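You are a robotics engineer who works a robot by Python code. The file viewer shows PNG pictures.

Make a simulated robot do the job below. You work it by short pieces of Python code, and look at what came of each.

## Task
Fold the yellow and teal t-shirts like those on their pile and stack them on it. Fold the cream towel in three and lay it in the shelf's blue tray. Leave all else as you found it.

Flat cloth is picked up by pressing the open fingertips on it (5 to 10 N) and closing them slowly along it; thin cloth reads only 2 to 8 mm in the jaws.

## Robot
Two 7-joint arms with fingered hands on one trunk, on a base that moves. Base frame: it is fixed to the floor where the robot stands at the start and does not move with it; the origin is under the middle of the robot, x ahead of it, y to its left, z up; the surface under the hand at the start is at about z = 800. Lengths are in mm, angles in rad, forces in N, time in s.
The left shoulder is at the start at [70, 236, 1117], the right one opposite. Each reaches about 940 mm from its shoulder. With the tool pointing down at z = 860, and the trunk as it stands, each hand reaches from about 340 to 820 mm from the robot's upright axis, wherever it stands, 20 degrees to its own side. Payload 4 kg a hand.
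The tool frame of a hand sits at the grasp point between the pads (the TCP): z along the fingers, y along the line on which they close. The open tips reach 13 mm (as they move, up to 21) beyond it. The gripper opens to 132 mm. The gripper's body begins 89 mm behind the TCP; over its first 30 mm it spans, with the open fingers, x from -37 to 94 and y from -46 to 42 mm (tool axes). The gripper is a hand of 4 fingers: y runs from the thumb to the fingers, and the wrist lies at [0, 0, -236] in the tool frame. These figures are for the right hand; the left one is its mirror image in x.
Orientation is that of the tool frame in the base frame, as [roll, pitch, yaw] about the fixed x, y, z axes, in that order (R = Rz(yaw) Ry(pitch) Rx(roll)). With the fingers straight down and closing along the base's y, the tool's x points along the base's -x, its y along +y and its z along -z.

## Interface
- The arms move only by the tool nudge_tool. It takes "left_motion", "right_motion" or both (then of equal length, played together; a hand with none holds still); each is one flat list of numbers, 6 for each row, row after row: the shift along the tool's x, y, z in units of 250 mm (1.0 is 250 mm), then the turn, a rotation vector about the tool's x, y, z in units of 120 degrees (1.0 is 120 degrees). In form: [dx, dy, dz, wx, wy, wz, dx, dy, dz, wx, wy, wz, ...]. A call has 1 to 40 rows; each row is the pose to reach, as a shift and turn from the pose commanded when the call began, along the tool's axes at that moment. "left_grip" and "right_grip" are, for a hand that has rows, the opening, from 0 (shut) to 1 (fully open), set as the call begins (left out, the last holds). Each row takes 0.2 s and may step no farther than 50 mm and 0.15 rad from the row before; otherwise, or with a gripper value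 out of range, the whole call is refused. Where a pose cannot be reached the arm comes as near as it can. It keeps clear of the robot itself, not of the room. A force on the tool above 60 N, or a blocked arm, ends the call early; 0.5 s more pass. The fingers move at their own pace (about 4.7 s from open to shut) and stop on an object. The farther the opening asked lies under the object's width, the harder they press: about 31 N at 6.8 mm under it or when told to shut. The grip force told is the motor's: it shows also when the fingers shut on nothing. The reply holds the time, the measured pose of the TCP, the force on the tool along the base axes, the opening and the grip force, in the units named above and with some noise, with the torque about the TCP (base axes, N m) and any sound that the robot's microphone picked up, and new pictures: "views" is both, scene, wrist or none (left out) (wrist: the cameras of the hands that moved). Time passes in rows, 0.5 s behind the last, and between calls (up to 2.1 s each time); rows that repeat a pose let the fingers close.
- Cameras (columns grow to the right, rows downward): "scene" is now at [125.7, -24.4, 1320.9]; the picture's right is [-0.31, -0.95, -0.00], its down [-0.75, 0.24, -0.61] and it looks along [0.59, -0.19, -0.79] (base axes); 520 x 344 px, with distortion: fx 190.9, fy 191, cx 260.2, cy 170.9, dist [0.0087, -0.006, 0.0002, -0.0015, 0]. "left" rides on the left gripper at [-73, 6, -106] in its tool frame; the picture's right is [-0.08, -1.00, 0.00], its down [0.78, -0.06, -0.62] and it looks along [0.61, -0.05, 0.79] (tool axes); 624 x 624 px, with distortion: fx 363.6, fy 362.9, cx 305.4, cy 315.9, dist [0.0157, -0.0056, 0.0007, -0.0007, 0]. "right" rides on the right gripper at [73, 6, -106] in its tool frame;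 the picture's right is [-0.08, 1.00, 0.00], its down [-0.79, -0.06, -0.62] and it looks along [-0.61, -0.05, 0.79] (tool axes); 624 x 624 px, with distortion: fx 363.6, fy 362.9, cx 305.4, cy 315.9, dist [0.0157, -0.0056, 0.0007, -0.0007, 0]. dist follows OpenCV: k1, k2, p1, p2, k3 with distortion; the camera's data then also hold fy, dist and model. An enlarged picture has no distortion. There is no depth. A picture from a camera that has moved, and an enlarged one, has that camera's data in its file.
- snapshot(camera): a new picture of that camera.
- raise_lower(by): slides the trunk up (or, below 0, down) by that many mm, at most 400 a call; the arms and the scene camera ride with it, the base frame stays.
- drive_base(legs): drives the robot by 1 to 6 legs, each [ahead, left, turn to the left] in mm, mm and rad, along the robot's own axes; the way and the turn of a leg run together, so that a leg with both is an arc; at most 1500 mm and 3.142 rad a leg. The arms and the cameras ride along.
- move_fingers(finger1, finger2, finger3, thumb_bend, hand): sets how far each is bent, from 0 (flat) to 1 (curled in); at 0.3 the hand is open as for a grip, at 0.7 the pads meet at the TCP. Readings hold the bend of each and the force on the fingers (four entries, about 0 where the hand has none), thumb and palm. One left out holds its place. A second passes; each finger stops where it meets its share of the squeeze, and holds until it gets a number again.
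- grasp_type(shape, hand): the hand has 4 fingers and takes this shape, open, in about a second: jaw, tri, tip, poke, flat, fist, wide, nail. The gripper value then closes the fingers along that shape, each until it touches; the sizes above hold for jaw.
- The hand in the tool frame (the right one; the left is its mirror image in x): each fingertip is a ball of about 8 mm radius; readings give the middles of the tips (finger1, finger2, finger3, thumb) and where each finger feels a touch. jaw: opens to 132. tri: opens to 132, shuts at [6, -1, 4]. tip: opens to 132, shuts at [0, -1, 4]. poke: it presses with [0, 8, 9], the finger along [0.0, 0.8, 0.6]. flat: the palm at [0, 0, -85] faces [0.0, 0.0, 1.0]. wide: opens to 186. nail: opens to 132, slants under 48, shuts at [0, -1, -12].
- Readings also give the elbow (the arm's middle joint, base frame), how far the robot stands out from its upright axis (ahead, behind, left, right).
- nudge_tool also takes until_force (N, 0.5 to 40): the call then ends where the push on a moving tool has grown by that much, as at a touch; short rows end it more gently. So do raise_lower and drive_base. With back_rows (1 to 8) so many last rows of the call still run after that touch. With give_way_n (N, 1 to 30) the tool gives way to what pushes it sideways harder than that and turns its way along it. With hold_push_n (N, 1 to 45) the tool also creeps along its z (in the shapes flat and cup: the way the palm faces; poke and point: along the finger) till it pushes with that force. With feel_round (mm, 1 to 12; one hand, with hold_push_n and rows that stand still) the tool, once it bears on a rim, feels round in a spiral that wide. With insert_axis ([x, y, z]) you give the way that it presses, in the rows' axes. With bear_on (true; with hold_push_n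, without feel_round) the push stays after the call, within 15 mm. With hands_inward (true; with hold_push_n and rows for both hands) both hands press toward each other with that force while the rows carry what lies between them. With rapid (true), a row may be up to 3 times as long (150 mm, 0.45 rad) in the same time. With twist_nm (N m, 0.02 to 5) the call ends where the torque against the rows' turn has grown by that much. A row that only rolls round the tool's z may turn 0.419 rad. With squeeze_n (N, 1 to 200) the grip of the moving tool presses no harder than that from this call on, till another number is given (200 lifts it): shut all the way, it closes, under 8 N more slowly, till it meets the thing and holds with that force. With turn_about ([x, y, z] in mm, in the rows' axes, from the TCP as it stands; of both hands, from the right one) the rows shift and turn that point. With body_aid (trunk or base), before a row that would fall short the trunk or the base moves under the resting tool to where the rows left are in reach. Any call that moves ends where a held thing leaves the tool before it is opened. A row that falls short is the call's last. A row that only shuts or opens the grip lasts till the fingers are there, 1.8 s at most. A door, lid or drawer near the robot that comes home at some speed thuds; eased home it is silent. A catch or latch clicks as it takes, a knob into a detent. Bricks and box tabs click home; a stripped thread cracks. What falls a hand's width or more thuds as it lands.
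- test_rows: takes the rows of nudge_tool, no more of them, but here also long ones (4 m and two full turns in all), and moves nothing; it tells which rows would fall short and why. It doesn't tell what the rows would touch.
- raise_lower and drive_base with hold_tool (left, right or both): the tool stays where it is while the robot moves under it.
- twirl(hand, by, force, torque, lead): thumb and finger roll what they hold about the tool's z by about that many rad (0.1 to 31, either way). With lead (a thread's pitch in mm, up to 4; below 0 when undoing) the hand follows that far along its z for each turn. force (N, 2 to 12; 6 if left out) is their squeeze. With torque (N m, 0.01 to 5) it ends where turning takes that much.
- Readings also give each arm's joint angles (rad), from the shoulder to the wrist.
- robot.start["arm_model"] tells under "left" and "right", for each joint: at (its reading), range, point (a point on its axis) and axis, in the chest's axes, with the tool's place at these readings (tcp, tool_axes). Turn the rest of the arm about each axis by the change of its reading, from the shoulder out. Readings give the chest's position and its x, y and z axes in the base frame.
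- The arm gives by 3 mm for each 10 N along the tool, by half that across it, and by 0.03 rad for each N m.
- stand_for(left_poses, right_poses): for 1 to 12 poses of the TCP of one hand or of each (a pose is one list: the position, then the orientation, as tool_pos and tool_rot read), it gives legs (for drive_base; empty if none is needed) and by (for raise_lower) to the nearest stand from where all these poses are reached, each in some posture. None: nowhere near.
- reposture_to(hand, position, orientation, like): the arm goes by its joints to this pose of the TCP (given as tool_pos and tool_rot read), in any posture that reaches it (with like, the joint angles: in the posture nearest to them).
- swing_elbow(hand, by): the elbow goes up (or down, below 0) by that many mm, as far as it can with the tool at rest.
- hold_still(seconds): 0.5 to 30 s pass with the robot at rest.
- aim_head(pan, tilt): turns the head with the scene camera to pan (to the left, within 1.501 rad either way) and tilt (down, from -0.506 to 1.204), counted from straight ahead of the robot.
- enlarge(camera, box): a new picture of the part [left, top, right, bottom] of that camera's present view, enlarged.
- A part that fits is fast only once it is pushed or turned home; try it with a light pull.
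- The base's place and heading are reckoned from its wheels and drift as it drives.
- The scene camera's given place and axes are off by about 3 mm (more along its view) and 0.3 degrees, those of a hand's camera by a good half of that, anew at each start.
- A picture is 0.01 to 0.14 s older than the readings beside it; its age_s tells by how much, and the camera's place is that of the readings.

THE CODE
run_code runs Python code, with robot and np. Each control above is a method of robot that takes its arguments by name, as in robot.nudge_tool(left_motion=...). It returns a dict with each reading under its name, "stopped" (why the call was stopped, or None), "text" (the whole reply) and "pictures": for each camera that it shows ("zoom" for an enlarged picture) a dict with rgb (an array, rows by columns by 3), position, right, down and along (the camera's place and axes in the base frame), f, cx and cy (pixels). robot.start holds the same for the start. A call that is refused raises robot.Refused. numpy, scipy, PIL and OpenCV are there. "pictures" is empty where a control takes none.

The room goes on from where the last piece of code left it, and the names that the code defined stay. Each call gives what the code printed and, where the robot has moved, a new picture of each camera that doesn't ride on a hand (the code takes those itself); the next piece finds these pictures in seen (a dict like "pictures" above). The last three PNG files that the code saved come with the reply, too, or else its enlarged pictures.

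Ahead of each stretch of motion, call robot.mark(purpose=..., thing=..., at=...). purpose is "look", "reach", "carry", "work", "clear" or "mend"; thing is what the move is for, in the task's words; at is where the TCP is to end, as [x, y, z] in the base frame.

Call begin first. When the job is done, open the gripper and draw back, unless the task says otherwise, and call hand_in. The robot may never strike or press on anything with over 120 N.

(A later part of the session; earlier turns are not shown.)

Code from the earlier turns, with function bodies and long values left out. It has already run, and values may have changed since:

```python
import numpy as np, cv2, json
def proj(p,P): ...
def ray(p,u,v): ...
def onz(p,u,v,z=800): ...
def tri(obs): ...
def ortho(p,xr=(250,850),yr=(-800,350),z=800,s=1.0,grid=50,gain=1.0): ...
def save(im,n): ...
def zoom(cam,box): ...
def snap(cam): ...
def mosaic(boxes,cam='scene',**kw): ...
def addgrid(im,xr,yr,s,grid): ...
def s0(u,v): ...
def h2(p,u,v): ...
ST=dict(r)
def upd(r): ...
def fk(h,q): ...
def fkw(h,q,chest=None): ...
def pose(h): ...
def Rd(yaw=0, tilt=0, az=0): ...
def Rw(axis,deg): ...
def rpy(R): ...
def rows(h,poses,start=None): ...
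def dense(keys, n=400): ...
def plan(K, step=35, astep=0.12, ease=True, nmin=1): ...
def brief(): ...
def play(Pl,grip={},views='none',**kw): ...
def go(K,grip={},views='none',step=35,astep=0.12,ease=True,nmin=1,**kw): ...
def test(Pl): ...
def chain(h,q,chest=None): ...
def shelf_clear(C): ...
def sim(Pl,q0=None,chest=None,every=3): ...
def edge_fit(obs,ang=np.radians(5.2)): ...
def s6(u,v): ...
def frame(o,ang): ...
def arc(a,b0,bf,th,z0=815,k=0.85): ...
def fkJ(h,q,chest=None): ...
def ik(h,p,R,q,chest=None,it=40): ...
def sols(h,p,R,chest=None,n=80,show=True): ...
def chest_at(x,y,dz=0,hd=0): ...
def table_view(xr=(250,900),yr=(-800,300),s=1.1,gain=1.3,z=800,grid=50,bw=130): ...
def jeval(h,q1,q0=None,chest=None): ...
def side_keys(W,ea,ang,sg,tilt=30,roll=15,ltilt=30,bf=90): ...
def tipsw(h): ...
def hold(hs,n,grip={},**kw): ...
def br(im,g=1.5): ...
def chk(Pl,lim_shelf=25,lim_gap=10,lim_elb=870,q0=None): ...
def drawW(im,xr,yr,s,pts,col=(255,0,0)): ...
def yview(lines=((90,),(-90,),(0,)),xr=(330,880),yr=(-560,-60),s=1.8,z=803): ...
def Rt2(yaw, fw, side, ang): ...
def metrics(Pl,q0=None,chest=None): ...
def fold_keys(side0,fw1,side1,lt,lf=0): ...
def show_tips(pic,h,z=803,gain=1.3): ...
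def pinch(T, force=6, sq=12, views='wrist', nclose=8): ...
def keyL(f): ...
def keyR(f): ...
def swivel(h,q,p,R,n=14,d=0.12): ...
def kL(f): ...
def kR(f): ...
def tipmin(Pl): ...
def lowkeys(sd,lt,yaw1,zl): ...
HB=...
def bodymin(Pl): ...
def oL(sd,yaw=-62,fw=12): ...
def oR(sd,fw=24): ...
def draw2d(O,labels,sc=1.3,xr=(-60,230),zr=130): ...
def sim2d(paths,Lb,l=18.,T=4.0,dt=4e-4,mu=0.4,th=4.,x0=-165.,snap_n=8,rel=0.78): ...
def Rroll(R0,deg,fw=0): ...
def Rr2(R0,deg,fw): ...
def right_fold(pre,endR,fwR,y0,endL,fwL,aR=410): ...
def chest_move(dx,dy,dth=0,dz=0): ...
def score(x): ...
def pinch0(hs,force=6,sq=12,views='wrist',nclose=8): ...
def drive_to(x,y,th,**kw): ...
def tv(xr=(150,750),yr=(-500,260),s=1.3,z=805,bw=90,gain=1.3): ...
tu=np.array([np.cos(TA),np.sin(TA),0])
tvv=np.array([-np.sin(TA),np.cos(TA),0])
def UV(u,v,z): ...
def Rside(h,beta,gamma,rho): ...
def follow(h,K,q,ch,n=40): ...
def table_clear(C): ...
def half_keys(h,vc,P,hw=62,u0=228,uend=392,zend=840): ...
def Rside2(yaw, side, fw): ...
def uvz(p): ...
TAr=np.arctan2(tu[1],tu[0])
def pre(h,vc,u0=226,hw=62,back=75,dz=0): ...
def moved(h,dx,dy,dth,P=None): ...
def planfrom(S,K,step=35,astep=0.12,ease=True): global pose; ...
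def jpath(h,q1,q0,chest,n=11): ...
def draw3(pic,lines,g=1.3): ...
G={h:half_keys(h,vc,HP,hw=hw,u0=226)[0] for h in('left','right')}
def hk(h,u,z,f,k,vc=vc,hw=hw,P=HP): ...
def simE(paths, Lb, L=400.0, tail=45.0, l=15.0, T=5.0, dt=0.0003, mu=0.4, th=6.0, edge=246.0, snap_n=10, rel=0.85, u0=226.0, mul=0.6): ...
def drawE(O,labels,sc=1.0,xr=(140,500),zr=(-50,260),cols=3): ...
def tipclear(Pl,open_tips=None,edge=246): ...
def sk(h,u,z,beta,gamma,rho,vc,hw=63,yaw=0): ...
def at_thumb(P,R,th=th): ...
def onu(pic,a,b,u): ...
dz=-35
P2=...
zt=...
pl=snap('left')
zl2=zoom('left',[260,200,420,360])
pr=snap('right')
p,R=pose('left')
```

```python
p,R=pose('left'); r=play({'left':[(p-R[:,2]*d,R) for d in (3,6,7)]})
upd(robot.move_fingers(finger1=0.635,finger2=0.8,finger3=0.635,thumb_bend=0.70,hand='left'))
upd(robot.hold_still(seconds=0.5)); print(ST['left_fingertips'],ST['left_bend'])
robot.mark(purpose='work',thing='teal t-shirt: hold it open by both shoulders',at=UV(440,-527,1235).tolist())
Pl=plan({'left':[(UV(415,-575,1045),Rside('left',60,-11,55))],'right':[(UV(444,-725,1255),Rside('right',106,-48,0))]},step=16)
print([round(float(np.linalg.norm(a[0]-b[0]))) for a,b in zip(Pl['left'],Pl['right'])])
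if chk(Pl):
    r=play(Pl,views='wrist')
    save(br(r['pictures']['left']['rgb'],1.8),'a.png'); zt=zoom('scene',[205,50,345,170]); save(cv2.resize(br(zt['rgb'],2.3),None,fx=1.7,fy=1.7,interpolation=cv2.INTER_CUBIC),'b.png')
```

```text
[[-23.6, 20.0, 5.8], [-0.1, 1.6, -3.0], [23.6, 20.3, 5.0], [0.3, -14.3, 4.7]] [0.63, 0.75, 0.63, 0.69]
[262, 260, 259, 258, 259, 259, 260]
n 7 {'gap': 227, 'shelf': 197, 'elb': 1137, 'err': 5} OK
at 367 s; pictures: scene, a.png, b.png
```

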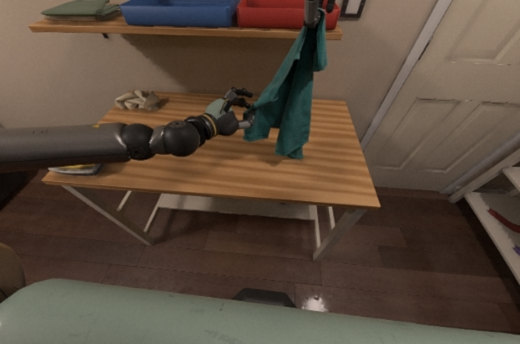

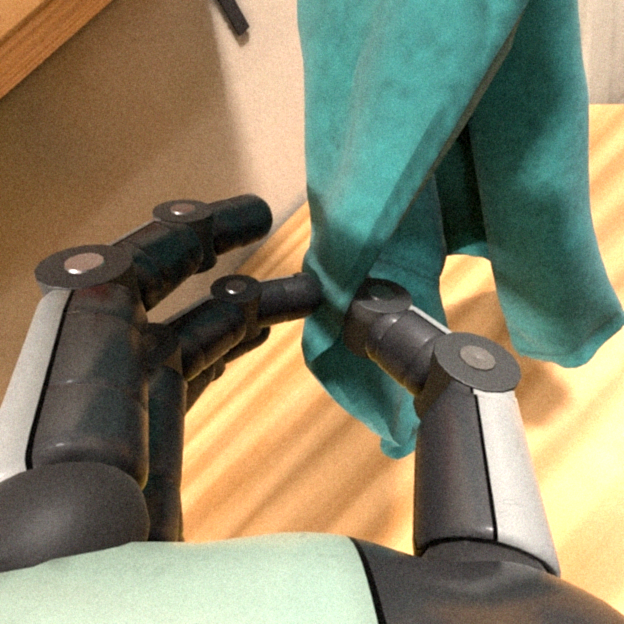

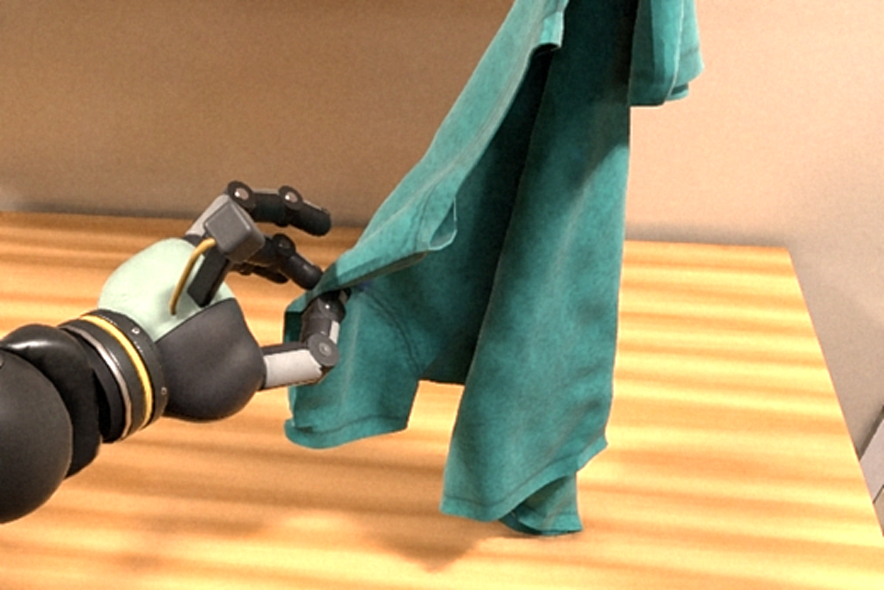

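```python
P2=plan({'left':[(UV(428,-540,1140),Rside('left',66,-19,25)),(UV(440,-527,1235),Rside('left',74,-28,0))],
         'right':[(UV(441,-772,1248),Rside('right',88,-38,0)),(UV(440,-793,1235),Rside('right',74,-28,0))]},step=22,astep=0.1)
print([round(float(np.linalg.norm(a[0]-b[0]))) for a,b in zip(P2['left'],P2['right'])])
if chk(P2):
    r=play(P2); r=hold(['left','right'],3,views='wrist'); brief(); print(ST['left_fingertips'],ST['right_fingertips'])
    pl,pr=r['pictures']['left'],r['pictures']['right']
    save(np.hstack([br(pl['rgb'],1.4),br(pr['rgb'],1.4)]),'a.png')
    zt=zoom('scene',[140,0,400,175]); save(cv2.resize(br(zt['rgb'],1.9),None,fx=2,fy=2,interpolation=cv2.INTER_CUBIC),'b.png')
```

```text
[259, 257, 256, 256, 256, 256, 257, 258, 261, 264, 265, 266]
n 12 {'gap': 210, 'shelf': 202, 'elb': 1172, 'err': 0} OK 
left [ 485. -487. 1235.] F [-0.2, -0.8, 0.3] w 26.5 gf 0.2 q [ 2.32  0.83 -1.72  2.03 -1.08 -0.26  2.54] elb [78.0, -189.9, 1339.2]
right [ 510. -750. 1234.] F [0.0, 0.9, -0.1] w 18.7 gf 0.0 q [ 2.51  0.75 -1.99  2.03 -0.91 -0.22  2.61] elb [136.0, -1110.0, 1380.9]
[[-23.6, 20.0, 5.8], [-0.3, 0.8, -3.2], [22.3, 19.0, 4.9], [-0.6, -15.9, 4.7]] [[22.8, 20.2, 5.5], [-0.2, 12.9, 0.8], [-22.8, 20.0, 5.6], [1.0, -4.9, 0.5]]
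at 375 s; pictures: scene, a.png, b.png
```

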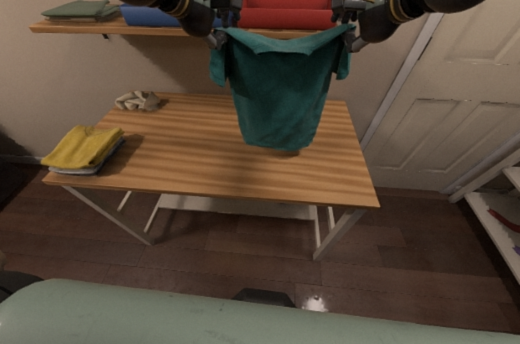

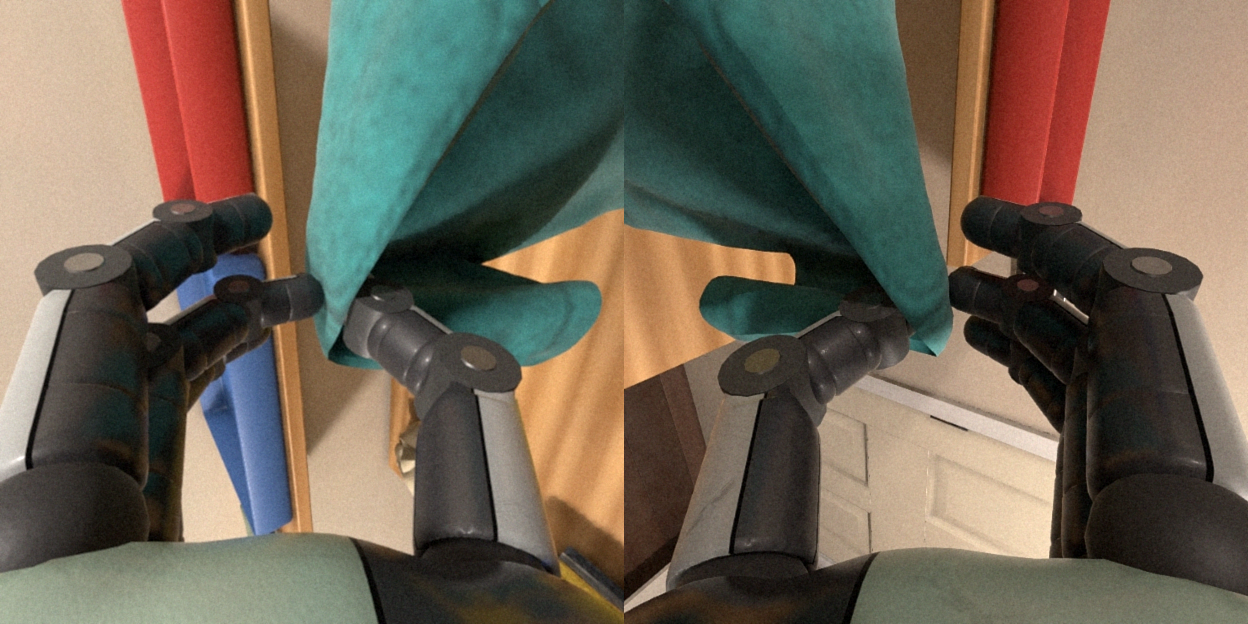

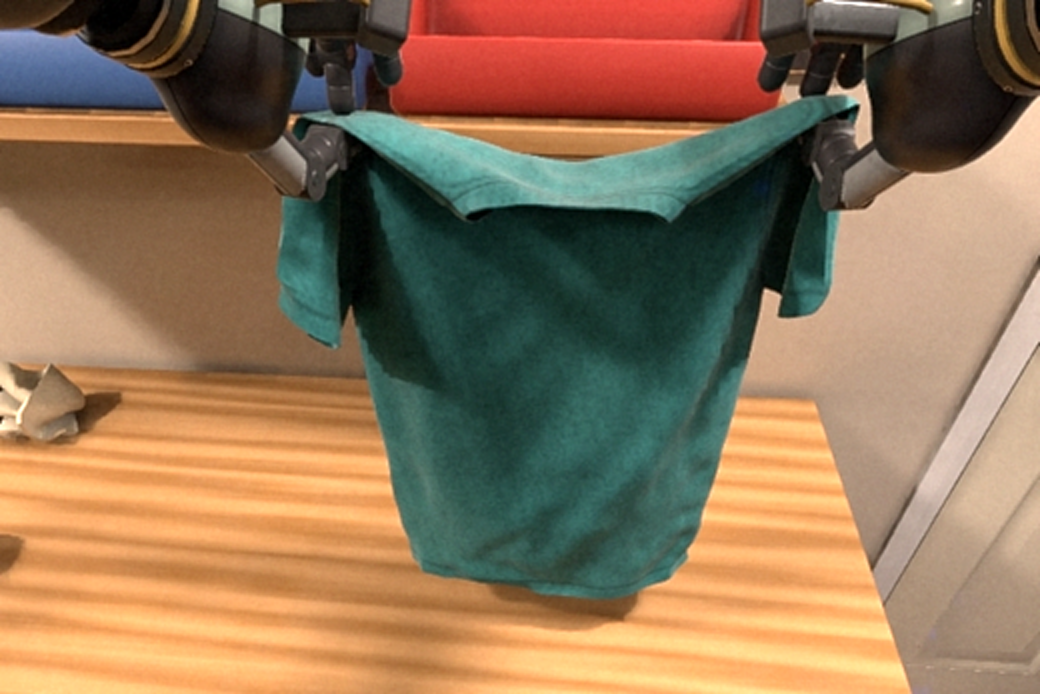

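```python
for nm,a in [('hemL',(422,570)),('hemMid',(580,598)),('hemR',(686,560)),('armpitL',(352,305)),('armpitR',(763,290)),('colL',(468,220)),('colR',(672,221)),('dip',(560,158))]:
    print(nm,[uvz(onu(zt,a[0]/2,a[1]/2,u)) for u in (400,430,460,490)])
print('armpitL',uvz(tri([(zt,176,152),(pl,483,262)])[0]),'armpitR',uvz(tri([(zt,763/2,145),(pr,795-624,255)])[0]))
print('cuffL',uvz(tri([(zt,333/2,347/2),(pl,600,290)])[0]),'cuffR',uvz(tri([(zt,780/2,317/2),(pr,700-624,300)])[0]))
# shelf front edge, from the three cameras
for a in [(60,113),(600,124)]: print('shelf top edge',uvz(onz(zt,a[0]/2,a[1]/2,1178)))
print(uvz(onz(pl,268,200,1178)),uvz(onz(pr,965-624,200,1178)))
print('table edge',uvz(onz(snap('scene'),200,191,800)),uvz(onz(snap('scene'),350,204,800)))
```

```text
hemL [array([ 400. , -564.4,  912.3]), array([ 430. , -558.4,  883.3]), array([ 460. , -552.4,  854.2]), array([ 490. , -546.5,  825.2])]
hemMid [array([ 400. , -703.8,  890.9]), array([ 430. , -706.7,  860.5]), array([ 460. , -709.5,  830.1]), array([ 490. , -712.4,  799.7])]
hemR [array([ 400. , -785.2,  943.2]), array([ 430. , -793.2,  916.1]), array([ 460. , -801.2,  889. ]), array([ 490. , -809.3,  861.9])]
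armpitL [array([ 400. , -533. , 1140.4]), array([ 430. , -525.1, 1125.8]), array([ 460. , -517.1, 1111.2]), array([ 490. , -509.2, 1096.6])]
armpitR [array([ 400. , -784.3, 1160.4]), array([ 430. , -792.3, 1147.1]), array([ 460. , -800.3, 1133.8]), array([ 490. , -808.2, 1120.5])]
colL [array([ 400. , -607.8, 1192.5]), array([ 430. , -604.6, 1181.2]), array([ 460. , -601.4, 1169.9]), array([ 490. , -598.2, 1158.5])]
colR [array([ 400. , -723.6, 1196. ]), array([ 430. , -727.7, 1184.9]), array([ 460. , -731.8, 1173.8]), array([ 490. , -735.9, 1162.7])]
dip [array([ 400. , -658.1, 1224.8]), array([ 430. , -658. , 1215.5]), array([ 460. , -658. , 1206.2]), array([ 490., -658., 1197.])]
armpitL [ 461.8 -514.7 1111.4] armpitR [ 484.  -806.4 1123.1]
cuffL [ 404.7 -513.6 1109.5] cuffR [ 417.2 -806.8 1137.4]
shelf top edge [ 614.3 -260.3 1178. ]
shelf top edge [ 627.5 -686.7 1178. ]
[ 609.8 -542.3 1178. ] [ 606.1 -778.3 1178. ]
table edge [ 265.4 -414.2  800. ] [ 262.  -929.2  800. ]
at 375 s; pictures: none, as the robot has not moved
```

```python
def simSwing(rowsets,damp,drag,Lb=40.,L=395.,l=19.75,dt=3e-4,mu=0.4,T=None,tau=0.08):
    # rowsets: B x K x (u,z,angle), one row each 0.2 s; starts hanging from row 0
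    P=np.array(rowsets,float); B,K,_=P.shape; N=int(round(L/l))+1
    damp=np.broadcast_to(np.array(damp,float),(B,))[:,None,None]; drag=np.broadcast_to(np.array(drag,float),(B,))[:,None,None]
    X=np.zeros((B,N,2)); X[:,:,0]=P[:,0,0,None]; X[:,:,1]=P[:,0,1,None]-800-l*np.arange(N); V=np.zeros_like(X)
    g=9810.; ks=8e5; kb=g*Lb**3/l**4; pre=1.0; T=(K-1)*0.2+0.6; n=int((T+pre)/dt); out=[]; H=P[:,0].copy(); log=[]
    for s in range(n+1):
        t=s*dt-pre; u=np.clip(t/0.2,0,K-1-1e-9); k=int(u); Q=P[:,k]+(u-k)*(P[:,k+1]-P[:,k]); H+=(Q-H)*dt/tau
        a=np.radians(H[:,2]); dirv=np.stack([np.cos(a),-np.sin(a)],1); X[:,0]=H[:,:2]-[0,800]
        F=np.zeros_like(X); F[...,1]-=g
        D=X[:,1:]-X[:,:-1]; ln=np.linalg.norm(D,axis=2,keepdims=True); f=ks*(ln-l)*D/ln; F[:,:-1]+=f; F[:,1:]-=f
        c=kb*(X[:,:-2]-2*X[:,1:-1]+X[:,2:]); F[:,:-2]-=c; F[:,1:-1]+=2*c; F[:,2:]-=c
        F[:,1]+=0.7*kb*(X[:,0]+l*dirv-X[:,1])
        cv=30*(V[:,:-2]-2*V[:,1:-1]+V[:,2:]); cv[:,0]=0; F[:,:-2]-=cv; F[:,1:-1]+=2*cv; F[:,2:]-=cv
        Nt=np.maximum(0,-X[...,1])*2e5; F[...,1]+=Nt-(Nt>0)*200*V[...,1]
        V+=dt*(F-(damp+(t<0)*10+drag*np.linalg.norm(V,axis=2,keepdims=True)/1000)*V); fr=dt*mu*Nt; V[...,0]-=np.clip(V[...,0],-fr,fr); V[:,0]=0
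        X+=dt*V
        if t>=0 and s%int(0.2/dt)==0: out.append(X.copy())
    return np.array(out)
def swing_rows(u0,z0=1235,nf=3,ue=548):
    R=[(u0,z0,55)]+[(u0+(ue-u0)*(i+1)/nf,z0-(6 if i==nf-1 else 0),55) for i in range(nf)]
    R+=[(ue,z0-55,55),(ue-8,z0-103,55),(ue-28,z0-143,55),(ue-55,z0-178,55),(ue-85,z0-210,52),(ue-115,z0-242,50),(ue-143,z0-274,48),(ue-170,z0-305,45),(ue-195,z0-335,42)]
    return R
PP=[];DD=[];GG=[];LL=[]
for dm,dg in ((0.2,0),(0.5,2),(1.5,4),(3,4)):
    for u0 in (440,400,345): PP.append(swing_rows(u0)); DD.append(dm); GG.append(dg); LL.append('u%d d%.1f/%d'%(u0,dm,dg))
O=simSwing(PP,DD,GG)
print(O[:,:,-1,0].round().T.astype(int)); print(O[:8,:,-1,1].round().T.astype(int))
save(drawE(O[:,:,::-1],LL,xr=(300,800),zr=(-10,450),sc=0.6),'a.png')
```

```text
[[443 453 537 603 610 610 610 610 610 608 608 608 608 608 608]
 [403 417 532 621 640 640 640 637 636 635 635 634 628 628 628]
 [348 368 524 646 701 645 634 634 634 634 634 634 634 634 634]
 [443 452 526 584 589 589 589 589 589 581 581 581 581 581 581]
 [403 416 513 592 601 601 601 601 597 589 589 589 589 589 589]
 [348 366 494 599 617 617 617 617 617 614 614 614 614 614 614]
 [443 450 510 561 564 564 564 564 564 563 563 565 567 567 567]
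 [403 413 491 558 562 562 562 562 562 558 555 555 550 550 550]
 [348 362 463 551 559 559 559 559 559 552 551 551 551 551 551]
 [443 449 498 542 545 545 545 545 545 545 542 542 542 542 542]
 [403 411 476 535 539 538 538 538 538 538 537 537 537 537 537]
 [348 359 444 522 530 530 530 530 530 530 530 530 530 530 530]]
[[38 41 34  5  0  0  0  0]
 [39 45 34  9  0  0  0  0]
 [40 51 34 15  0  0  0  0]
 [38 41 34  3  0  0  0  0]
 [39 44 34  4  0  0  0  0]
 [40 50 35  6  0  0  0  0]
 [38 41 34  2  0  0  0  0]
 [39 44 35  2  0  0  0  0]
 [40 50 38  2  0  0  0  0]
 [38 41 35  2  0  0  0  0]
 [39 44 37  2  0  0  0  0]
 [40 50 41  3  0  0  0  0]]
at 375 s; pictures: a.png
```

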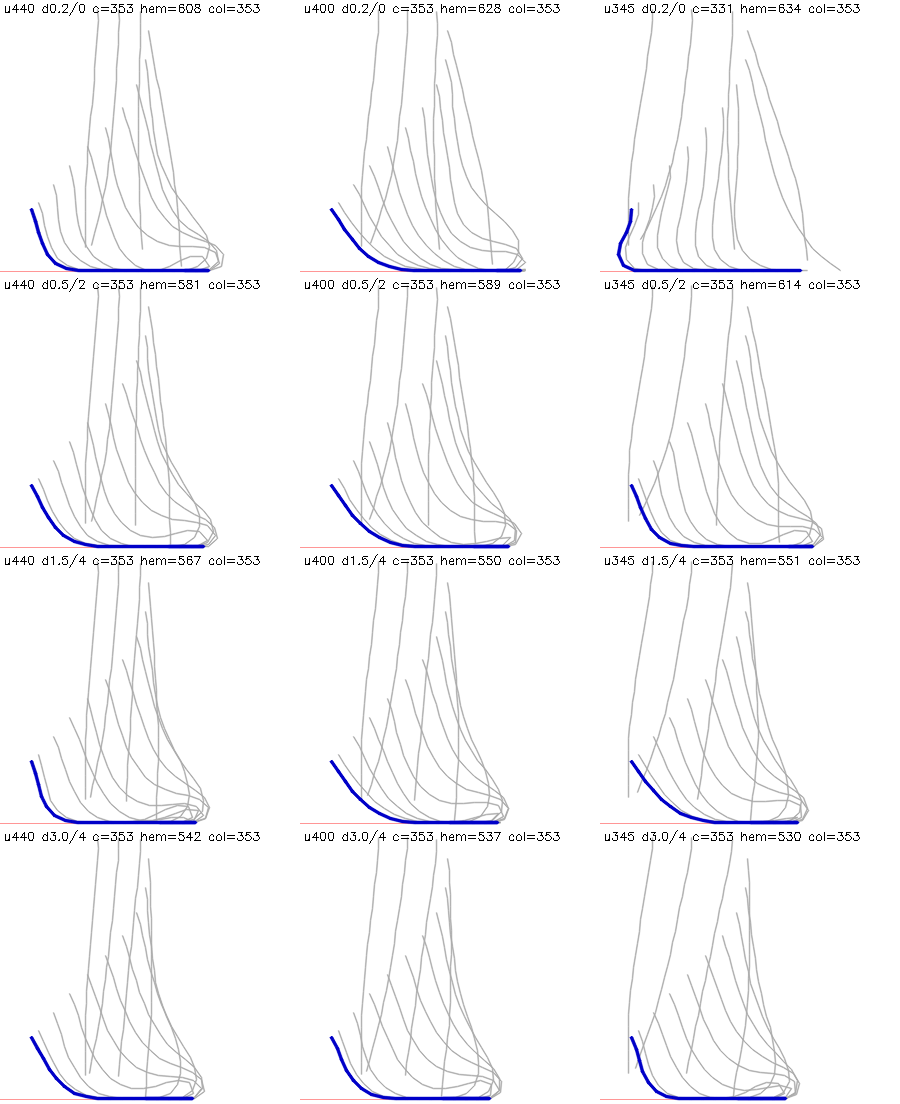

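```python
def swing2(u0,nf,nh,dz1,back,ue=545,z0=1240):
    R=[(u0,z0,55)]+[(u0+(ue-u0)*(i+1)/nf,z0,55) for i in range(nf)]
    u,z=ue,z0
    for i in range(nh): u-=back; R.append((u,z,55))
    u-=back; z-=dz1; R.append((u,z,55))
    while len(R)<14:
        z=max(z-55,850); u=min(u-22,max(u-45,690-395+(z-800)*0.78)) if z>850 else u-20
        R.append((u,z,50))
    return R
C=[(u0,nf,nh,dz1,bk) for u0 in (440,380,300) for nf in (1,2,3) for nh in (0,1) for dz1 in (45,90) for bk in (0,35) if (545-u0)/nf<=135 and (545-u0)/nf>=50]
DM=((0.2,0),(0.5,2),(1.5,4))
PP=[swing2(*c) for c in C for d in DM]; O=simSwing(PP,[d[0] for c in C for d in DM],[d[1] for c in C for d in DM])
hem=O[:,:,-1,0]; mx=O[:,:,:,0].max(2); top=np.array([[np.interp(370,O[k,b,::-1,1],O[k,b,::-1,0]) for k in range(7)] for b in range(len(PP))]).max(1)
for i,c in enumerate(C):
    j=slice(3*i,3*i+3); print(c,'hem@8',hem[8,j].round(),'end',hem[-1,j].round(),'stub',(mx[6:,j]-hem[6:,j]).max(0).round(),'shelf u',top[j].round())
```

```text
(440, 1, 0, 45, 0) hem@8 [555. 540. 512.] end [469. 468. 430.] stub [ 79.  82. 103.] shelf u [546. 545. 543.]
(440, 1, 0, 45, 35) hem@8 [616. 539. 509.] end [616. 468. 430.] stub [ 0. 79. 99.] shelf u [526. 526. 525.]
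(440, 1, 0, 90, 0) hem@8 [505. 467. 469.] end [417. 378. 378.] stub [ 99. 118. 118.] shelf u [544. 543. 543.]
(440, 1, 0, 90, 35) hem@8 [509. 466. 469.] end [416. 379. 378.] stub [ 99. 118. 118.] shelf u [522. 522. 522.]
(440, 1, 1, 45, 0) hem@8 [617. 636. 612.] end [617. 636. 612.] stub [0. 0. 0.] shelf u [550. 549. 548.]
(440, 1, 1, 45, 35) hem@8 [533. 560. 567.] end [533. 560. 567.] stub [0. 0. 0.] shelf u [530. 528. 526.]
(440, 1, 1, 90, 0) hem@8 [678. 665. 570.] end [632. 635. 517.] stub [ 0.  0. 71.] shelf u [547. 547. 548.]
(440, 1, 1, 90, 35) hem@8 [593. 602. 595.] end [593. 602. 595.] stub [0. 0. 0.] shelf u [530. 528. 526.]
(440, 2, 0, 45, 0) hem@8 [647. 598. 557.] end [647. 528. 489.] stub [ 0. 59. 87.] shelf u [548. 547. 546.]
(440, 2, 0, 45, 35) hem@8 [606. 614. 569.] end [606. 614. 527.] stub [ 0.  0. 59.] shelf u [529. 528. 527.]
(440, 2, 0, 90, 0) hem@8 [557. 546. 515.] end [478. 475. 438.] stub [ 79.  81. 101.] shelf u [546. 546. 545.]
(440, 2, 0, 90, 35) hem@8 [574. 548. 520.] end [516. 475. 438.] stub [59. 79. 99.] shelf u [525. 525. 524.]
(440, 2, 1, 45, 0) hem@8 [608. 617. 601.] end [608. 617. 601.] stub [0. 0. 0.] shelf u [556. 553. 551.]
(440, 2, 1, 45, 35) hem@8 [502. 539. 558.] end [502. 539. 558.] stub [0. 0. 0.] shelf u [532. 531. 529.]
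(440, 2, 1, 90, 0) hem@8 [651. 644. 600.] end [651. 644. 600.] stub [0. 0. 0.] shelf u [549. 548. 548.]
(440, 2, 1, 90, 35) hem@8 [557. 584. 596.] end [557. 584. 596.] stub [0. 0. 0.] shelf u [532. 531. 529.]
(380, 2, 0, 45, 0) hem@8 [631. 661. 551.] end [631. 644. 489.] stub [ 0.  0. 92.] shelf u [548. 546. 545.]
(380, 2, 0, 45, 35) hem@8 [588. 622. 563.] end [588. 622. 529.] stub [ 0.  0. 61.] shelf u [529. 527. 526.]
(380, 2, 0, 90, 0) hem@8 [585. 545. 507.] end [514. 476. 437.] stub [ 59.  79. 112.] shelf u [546. 545. 544.]
(380, 2, 0, 90, 35) hem@8 [604. 548. 509.] end [554. 476. 437.] stub [ 39.  79. 111.] shelf u [524. 523. 523.]
(380, 2, 1, 45, 0) hem@8 [573. 627. 619.] end [573. 627. 619.] stub [0. 0. 0.] shelf u [561. 556. 552.]
(380, 2, 1, 45, 35) hem@8 [461. 535. 563.] end [461. 535. 563.] stub [0. 0. 0.] shelf u [532. 530. 528.]
(380, 2, 1, 90, 0) hem@8 [636. 667. 628.] end [636. 652. 628.] stub [0. 0. 0.] shelf u [551. 549. 548.]
(380, 2, 1, 90, 35) hem@8 [525. 585. 603.] end [525. 585. 603.] stub [0. 0. 0.] shelf u [532. 530. 528.]
(380, 3, 0, 45, 0) hem@8 [620. 638. 571.] end [620. 638. 509.] stub [ 0.  0. 79.] shelf u [555. 552. 549.]
(380, 3, 0, 45, 35) hem@8 [565. 600. 596.] end [565. 600. 596.] stub [0. 0. 0.] shelf u [536. 533. 530.]
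(380, 3, 0, 90, 0) hem@8 [631. 592. 546.] end [576. 537. 497.] stub [39. 59. 96.] shelf u [547. 547. 546.]
(380, 3, 0, 90, 35) hem@8 [634. 606. 553.] end [634. 576. 497.] stub [ 0. 39. 79.] shelf u [526. 526. 525.]
(380, 3, 1, 45, 0) hem@8 [593. 611. 607.] end [593. 611. 607.] stub [0. 0. 0.] shelf u [562. 556. 551.]
(380, 3, 1, 45, 35) hem@8 [476. 526. 554.] end [476. 526. 554.] stub [0. 0. 0.] shelf u [545. 540. 534.]
(380, 3, 1, 90, 0) hem@8 [634. 645. 615.] end [634. 645. 615.] stub [0. 0. 0.] shelf u [562. 556. 551.]
(380, 3, 1, 90, 35) hem@8 [530. 571. 594.] end [531. 571. 594.] stub [0. 0. 0.] shelf u [545. 540. 534.]
(300, 2, 0, 45, 0) hem@8 [589. 662. 540.] end [589. 644. 489.] stub [ 0.  0. 96.] shelf u [548. 545. 542.]
(300, 2, 0, 45, 35) hem@8 [550. 624. 543.] end [550. 624. 490.] stub [ 0.  0. 79.] shelf u [529. 526. 524.]
(300, 2, 0, 90, 0) hem@8 [679. 553. 485.] end [632. 476. 398.] stub [  0.  79. 118.] shelf u [544. 543. 542.]
(300, 2, 0, 90, 35) hem@8 [636. 560. 485.] end [635. 477. 398.] stub [  0.  79. 118.] shelf u [523. 522. 521.]
(300, 2, 1, 45, 0) hem@8 [505. 620. 633.] end [504. 620. 633.] stub [0. 0. 0.] shelf u [568. 558. 552.]
(300, 2, 1, 45, 35) hem@8 [392. 530. 569.] end [392. 531. 569.] stub [54.  0.  0.] shelf u [533. 529. 525.]
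(300, 2, 1, 90, 0) hem@8 [583. 671. 645.] end [583. 652. 645.] stub [0. 0. 0.] shelf u [553. 550. 548.]
(300, 2, 1, 90, 35) hem@8 [468. 583. 609.] end [468. 583. 609.] stub [0. 0. 0.] shelf u [533. 529. 525.]
(300, 3, 0, 45, 0) hem@8 [597. 642. 571.] end [597. 642. 509.] stub [ 0.  0. 79.] shelf u [559. 553. 548.]
(300, 3, 0, 45, 35) hem@8 [540. 599. 600.] end [540. 599. 600.] stub [0. 0. 0.] shelf u [540. 534. 529.]
(300, 3, 0, 90, 0) hem@8 [668. 601. 528.] end [652. 536. 458.] stub [  0.  59. 100.] shelf u [548. 546. 545.]
(300, 3, 0, 90, 35) hem@8 [598. 606. 543.] end [598. 576. 496.] stub [ 0. 39. 85.] shelf u [527. 525. 524.]
(300, 3, 1, 45, 0) hem@8 [565. 615. 622.] end [565. 615. 622.] stub [0. 0. 0.] shelf u [569. 559. 552.]
(300, 3, 1, 45, 35) hem@8 [441. 523. 558.] end [440. 523. 558.] stub [0. 0. 0.] shelf u [553. 542. 534.]
(300, 3, 1, 90, 0) hem@8 [617. 656. 640.] end [617. 656. 640.] stub [0. 0. 0.] shelf u [569. 559. 551.]
(300, 3, 1, 90, 35) hem@8 [498. 571. 599.] end [498. 571. 599.] stub [0. 0. 0.] shelf u [553. 542. 534.]
at 375 s; pictures: none, as the robot has not moved
```

```python
robot.mark(purpose='work',thing='teal t-shirt: lay it flat, back up',at=UV(250,-523,820).tolist())
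bt4=UV(-300,-664,0); r=drive_to(bt4[0],bt4[1],TAr)
print([uvz(pose(h)[0]) for h in G])
vt=float(np.mean([pose(h)[0]@tvv for h in G])); u0=float(np.mean([pose(h)[0]@tu for h in G])); print(vt,u0)
SW=[(u0+(545-u0)*0.5,1240,-28,0),(545,1240,-28,0),(545,1240,-28,0),(545,1150,-28,0),(522,1100,-29,4),(492,1062,-30,10),(468,1035,-31,15),(456,1022,-31,18)]
PlS={h:[sk(h,u,z,74,ga,ro,vt,hw=135) for u,z,ga,ro in SW] for h in G}
sim(PlS,every=1); chk(PlS)
zt=zoom('scene',[60,150,420,260]); save(br(zt['rgb'],1.2),'a.png')
```

```text
drive [-9.483e+01  2.480e+00  1.000e-02] None [-237.3, -686.6, 0.089] []
[array([ 342.8, -523. , 1235. ]), array([ 345.4, -786.6, 1234.2])]
-654.8332461891043 344.1170217897393
0 gap 224 | l err 0 shelf 207 elb [  26. -226. 1330.] q [ 2.2  0.7 -1.8  1.6 -0.9 -0.2  2.3] | r err 0 shelf 207 elb [   87. -1072.  1372.] q [ 2.4  0.6 -2.   1.7 -0.8 -0.1  2.4]
1 gap 224 | l err 0 shelf 109 elb [  77. -284. 1322.] q [ 2.1  0.5 -1.8  1.2 -0.8 -0.1  2.1] | r err 0 shelf 109 elb [  132. -1007.  1354.] q [ 2.2  0.4 -2.1  1.2 -0.7  0.   2.3]
2 gap 224 | l err 0 shelf 109 elb [  77. -284. 1322.] q [ 2.1  0.5 -1.8  1.2 -0.8 -0.1  2.1] | r err 0 shelf 109 elb [  132. -1007.  1354.] q [ 2.2  0.4 -2.1  1.2 -0.7  0.   2.3]
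3 gap 224 | l err 0 shelf 102 elb [  82. -261. 1282.] q [ 2.   0.6 -1.8  1.3 -0.7 -0.2  2.1] | r err 0 shelf 102 elb [  146. -1026.  1318.] q [ 2.1  0.5 -2.1  1.3 -0.5 -0.1  2.3]
4 gap 223 | l err 0 shelf 125 elb [  76. -241. 1261.] q [ 1.9  0.6 -1.8  1.5 -0.6 -0.3  2.2] | r err 0 shelf 125 elb [  147. -1045.  1301.] q [ 2.1  0.5 -2.1  1.5 -0.5 -0.2  2.3]
5 gap 223 | l err 0 shelf 160 elb [  67. -223. 1244.] q [ 1.9  0.7 -1.8  1.6 -0.6 -0.4  2.3] | r err 0 shelf 160 elb [  144. -1064.  1287.] q [ 2.   0.6 -2.1  1.6 -0.5 -0.3  2.4]
6 gap 223 | l err 0 shelf 189 elb [  60. -211. 1231.] q [ 1.8  0.7 -1.8  1.7 -0.6 -0.4  2.4] | r err 0 shelf 189 elb [  142. -1076.  1276.] q [ 2.   0.6 -2.1  1.7 -0.5 -0.4  2.5]
7 gap 223 | l err 0 shelf 205 elb [  56. -205. 1224.] q [ 1.8  0.8 -1.8  1.8 -0.6 -0.5  2.4] | r err 0 shelf 205 elb [  141. -1083.  1269.] q [ 2.   0.7 -2.1  1.8 -0.5 -0.5  2.6]
n 8 {'gap': 223, 'shelf': 102, 'elb': 1224, 'err': 0} OK
at 377 s; pictures: scene, a.png
```

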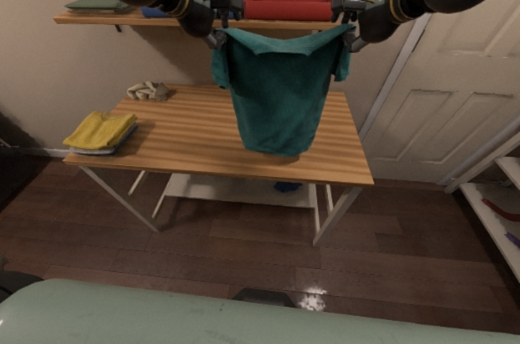

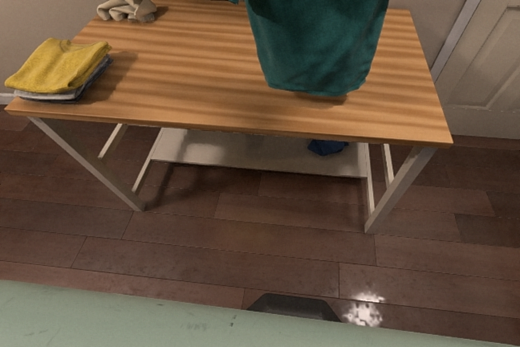

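```python
t0=ST['t']
r=play(PlS,views='wrist',rapid=True); brief(); print(ST['t']-t0, ST['left_fingertips'],ST['right_fingertips'])
pl,pr=r['pictures']['left'],r['pictures']['right']
save(np.hstack([br(pl['rgb'],1.4),br(pr['rgb'],1.4)]),'a.png')
zt=zoom('scene',[190,50,370,175]); save(cv2.resize(br(zt['rgb'],1.7),None,fx=2,fy=2,interpolation=cv2.INTER_CUBIC),'b.png')
```

```text
left [ 502. -476. 1022.] F [0.0, -0.9, 0.5] w 26.5 gf 0.1 q [ 1.83  0.77 -1.84  1.78 -0.61 -0.49  2.44] elb [53.0, -203.1, 1226.9]
right [ 526. -745. 1023.] F [0.0, 0.8, 0.0] w 18.7 gf 0.0 q [ 2.    0.67 -2.09  1.77 -0.52 -0.45  2.59] elb [139.0, -1085.1, 1274.0]
5.800000000000011 [[-23.6, 20.0, 5.8], [-0.3, 0.2, -3.1], [22.3, 19.0, 4.9], [-0.6, -15.9, 4.7]] [[22.8, 20.2, 5.5], [-0.2, 12.9, 0.8], [-22.8, 20.0, 5.6], [1.0, -4.9, 0.5]]
at 383 s; pictures: scene, a.png, b.png
```

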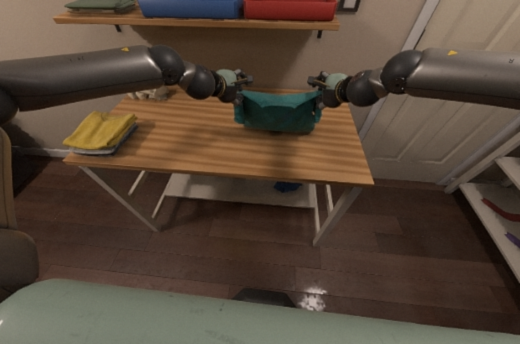

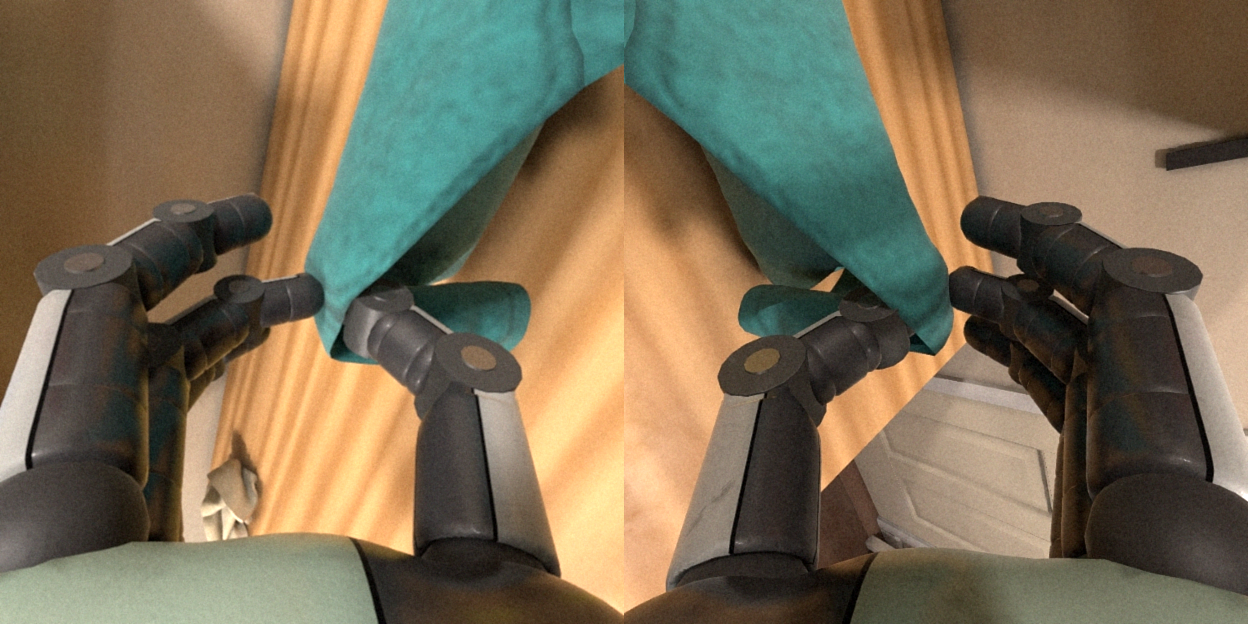

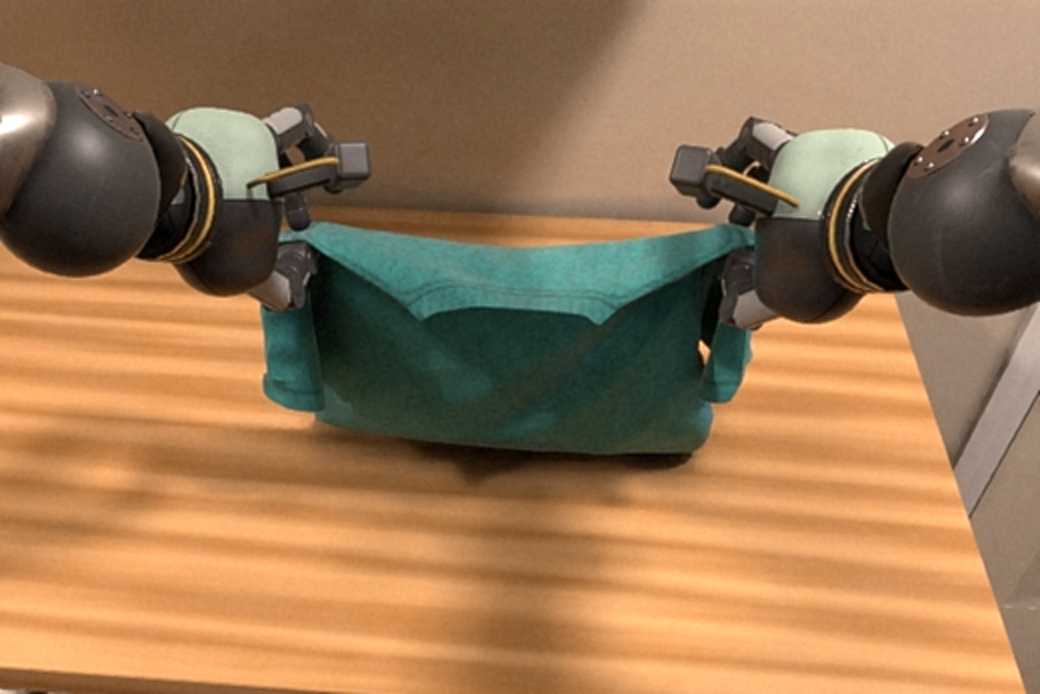

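```python
print([uvz(onz(zt,a/2,b/2,808)) for a,b in [(330,424),(500,448),(690,453)]])
K2=[(405,985,-32,28),(355,945,-33,38)]
Pl=plan({h:[sk(h,u,z,76,ga,ro,vt,hw=136) for u,z,ga,ro in K2] for h in G},step=20,astep=0.08); sim(Pl,every=10)
if chk(Pl):
    r=play(Pl,views='wrist'); brief()
    pl,pr=r['pictures']['left'],r['pictures']['right']
    save(np.hstack([br(pl['rgb'],1.4),br(pr['rgb'],1.4)]),'a.png')
    zt=zoom('scene',[205,85,355,190]); save(cv2.resize(br(zt['rgb'],1.7),None,fx=2,fy=2,interpolation=cv2.INTER_CUBIC),'b.png')
```

```text
[array([ 524.8, -520.5,  808. ]), array([ 508.4, -661.9,  808. ]), array([ 517.4, -814.7,  808. ])]
0 gap 223 | l err 0 shelf 213 elb [  54. -201. 1224.] q [ 1.8  0.8 -1.8  1.8 -0.6 -0.5  2.5] | r err 0 shelf 213 elb [  140. -1085.  1270.] q [ 2.   0.7 -2.1  1.8 -0.5 -0.5  2.6]
8 gap 219 | l err 0 shelf 327 elb [  30. -175. 1187.] q [ 1.7  0.9 -1.8  2.1 -0.6 -0.8  2.9] | r err 0 shelf 327 elb [  129. -1127.  1200.] q [ 1.7  0.8 -1.9  2.1 -0.6 -0.8  2.9]
n 9 {'gap': 219, 'shelf': 213, 'elb': 1187, 'err': 0} OK 
left [ 400. -484.  945.] F [0.1, -0.8, 0.5] w 26.5 gf 0.3 q [ 1.69  0.89 -1.84  2.1  -0.65 -0.77  2.86] elb [27.1, -175.0, 1187.8]
right [ 426. -755.  944.] F [0.1, 1.1, 0.2] w 18.7 gf 0.0 q [ 1.72  0.83 -1.87  2.09 -0.65 -0.8   2.92] elb [129.1, -1128.0, 1195.1]
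at 387 s; pictures: scene, a.png, b.png
```

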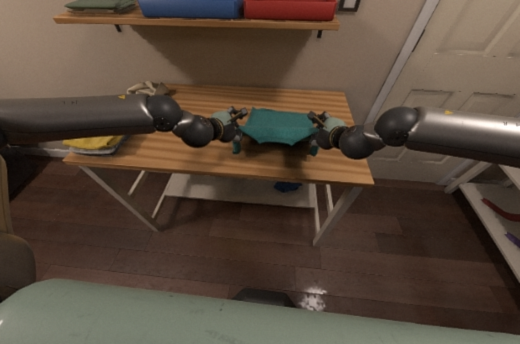

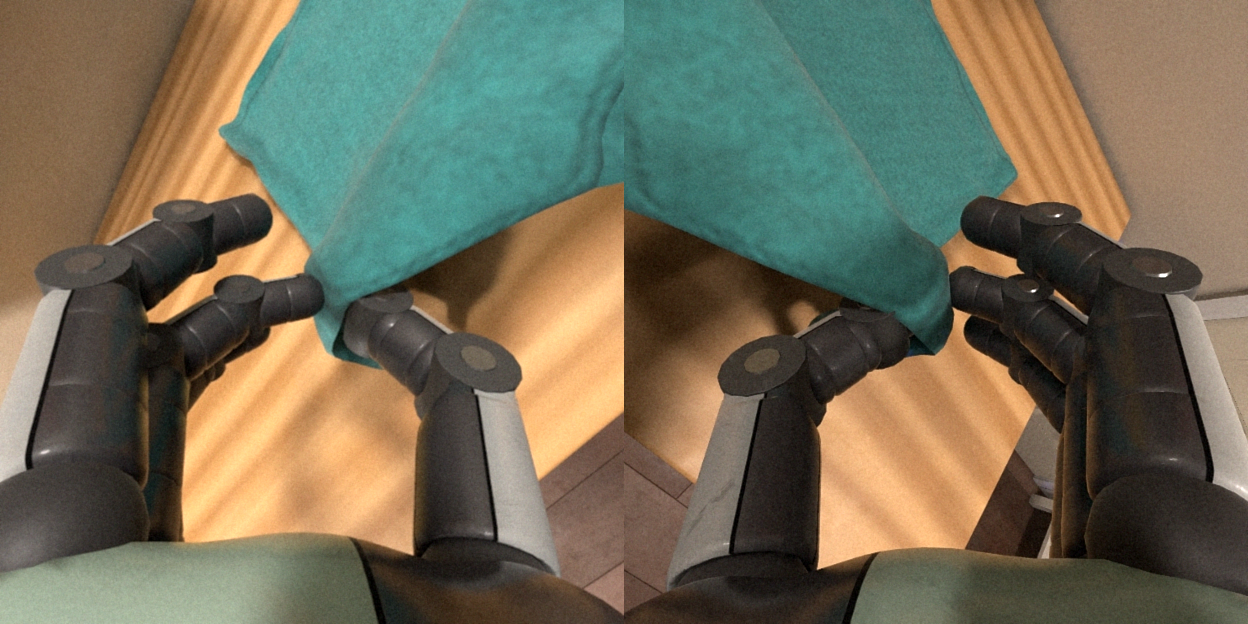

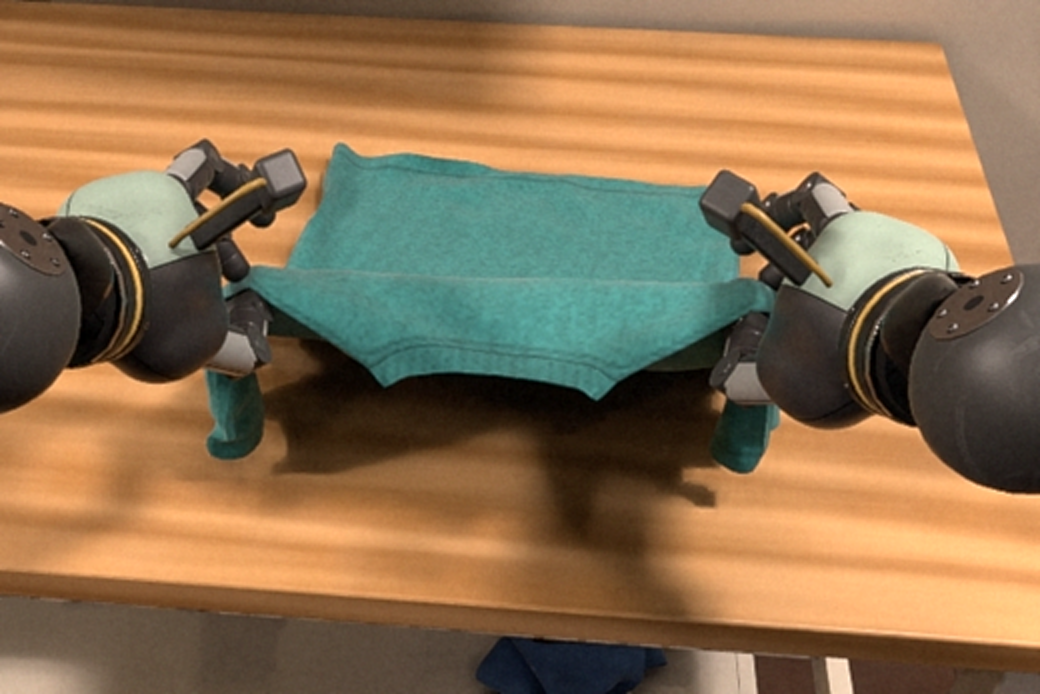

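```python
print('hemL',uvz(tri([(zt,340/2,143/2),(pl,222,130)])[0]),uvz(onz(zt,170,72,805)),'hemR',uvz(onz(pr,1015-624,178,803)),'mid',uvz(onz(zt,260,86,802)))
print('sideL',uvz(onz(zt,290/2,262/2,803)),uvz(onz(pl,310,245,803)),'sideR',uvz(onz(zt,738/2,270/2,803)),uvz(onz(pr,945-624,243,803)))
print('edge',[uvz(onz(zt,a/2,b/2,800)) for a,b in [(20,572),(520,610),(1020,648)]],uvz(onz(pl,580,450,798)),uvz(onz(pr,660-624,455,798)),'right end',uvz(onz(zt,985/2,180/2,800)))
print('collar',[uvz(onz(zt,a/2,b/2,z)) for a,b in [(386,386),(598,400)] for z in (935,920)])
for a,b in [(228,458),(740,472)]: print([uvz(onz(zt,a/2,b/2,z)) for z in (880,860,840,820)])
```

```text
hemL [ 780.  -517.2  746.2] [ 686.6 -532.1  805. ] hemR [ 653.4 -827.3  803. ] mid [ 668.  -672.4  802. ]
sideL [ 542.7 -514.3  803. ] [ 484.7 -497.3  803. ] sideR [ 565.1 -829.   803. ] [ 509.1 -822.6  803. ]
edge [array([ 253.9, -400.6,  800. ]), array([ 255.2, -687.1,  800. ]), array([ 256.5, -960.6,  800. ])] [ 256.2 -516.4  798. ] [ 259.5 -795.3  798. ] right end [  695.6 -1024.1   800. ]
collar [array([ 286.1, -608.8,  935. ]), array([ 301.8, -607.2,  920. ]), array([ 286.6, -713.3,  935. ]), array([ 302.3, -715.3,  920. ])]
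[array([ 280.6, -524.9,  880. ]), array([ 299. , -519.5,  860. ]), array([ 317.3, -514.2,  840. ]), array([ 335.6, -508.9,  820. ])]
[array([ 297.4, -794.7,  880. ]), array([ 316.4, -800.4,  860. ]), array([ 335.4, -806.1,  840. ]), array([ 354.4, -811.7,  820. ])]
at 387 s; pictures: none, as the robot has not moved
```

```python
vt=-661.
K3=[(335,915,-34,34,135),(318,892,-35,28,110),(298,860,-37,18,98)]
Pl=plan({h:[sk(h,u,z,76,ga,ro,vt,hw=w) for u,z,ga,ro,w in K3] for h in G},step=14,astep=0.07); sim(Pl,every=10); print(tipmin(Pl),bodymin(Pl))
def camgap(Pl):
    o=999
    for a,b in zip(Pl['left'],Pl['right']):
        B={}
        for (p,R),h,s in ((a,'left',-1),(b,'right',1)):
            B[h]=np.vstack([HB,[[s*94,y,z] for y in(-12,24) for z in(-92,-122)],np.array(ST[h+'_fingertips'])])@R.T+p
        o=min(o,np.linalg.norm(B['left'][:,None]-B['right'][None],axis=2).min())
    return round(float(o))
print(camgap(Pl))
if chk(Pl):
    r=play(Pl,views='wrist'); brief()
    pl,pr=r['pictures']['left'],r['pictures']['right']
    save(np.hstack([br(pl['rgb'],1.4),br(pr['rgb'],1.4)]),'a.png')
    zt=zoom('scene',[205,90,355,195]); save(cv2.resize(br(zt['rgb'],1.7),None,fx=2,fy=2,interpolation=cv2.INTER_CUBIC),'b.png')
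```

```text
0 gap 220 | l err 0 shelf 331 elb [  30. -174. 1184.] q [ 1.7  0.9 -1.8  2.1 -0.6 -0.8  2.8] | r err 0 shelf 331 elb [  127. -1129.  1193.] q [ 1.7  0.8 -1.9  2.1 -0.6 -0.8  2.9]
10 gap 141 | l err 0 shelf 412 elb [  67. -208. 1162.] q [ 1.6  0.7 -2.   2.1 -0.6 -1.   2.6] | r err 0 shelf 412 elb [  152. -1096.  1172.] q [ 1.6  0.7 -2.   2.1 -0.6 -0.9  2.6]
{'left': 837, 'right': 848} {'left': 840, 'right': 840}
46
n 11 {'gap': 141, 'shelf': 331, 'elb': 1162, 'err': 0} OK 
left [ 348. -534.  860.] F [0.0, -0.6, 0.6] w 26.5 gf 0.1 q [ 1.6   0.75 -1.98  2.15 -0.57 -0.96  2.61] elb [64.0, -206.9, 1162.1]
right [ 366. -729.  860.] F [0.0, 0.8, 0.3] w 18.7 gf 0.1 q [ 1.62  0.72 -2.    2.14 -0.58 -0.96  2.65] elb [150.0, -1098.8, 1169.0]
at 390 s; pictures: scene, a.png, b.png
```

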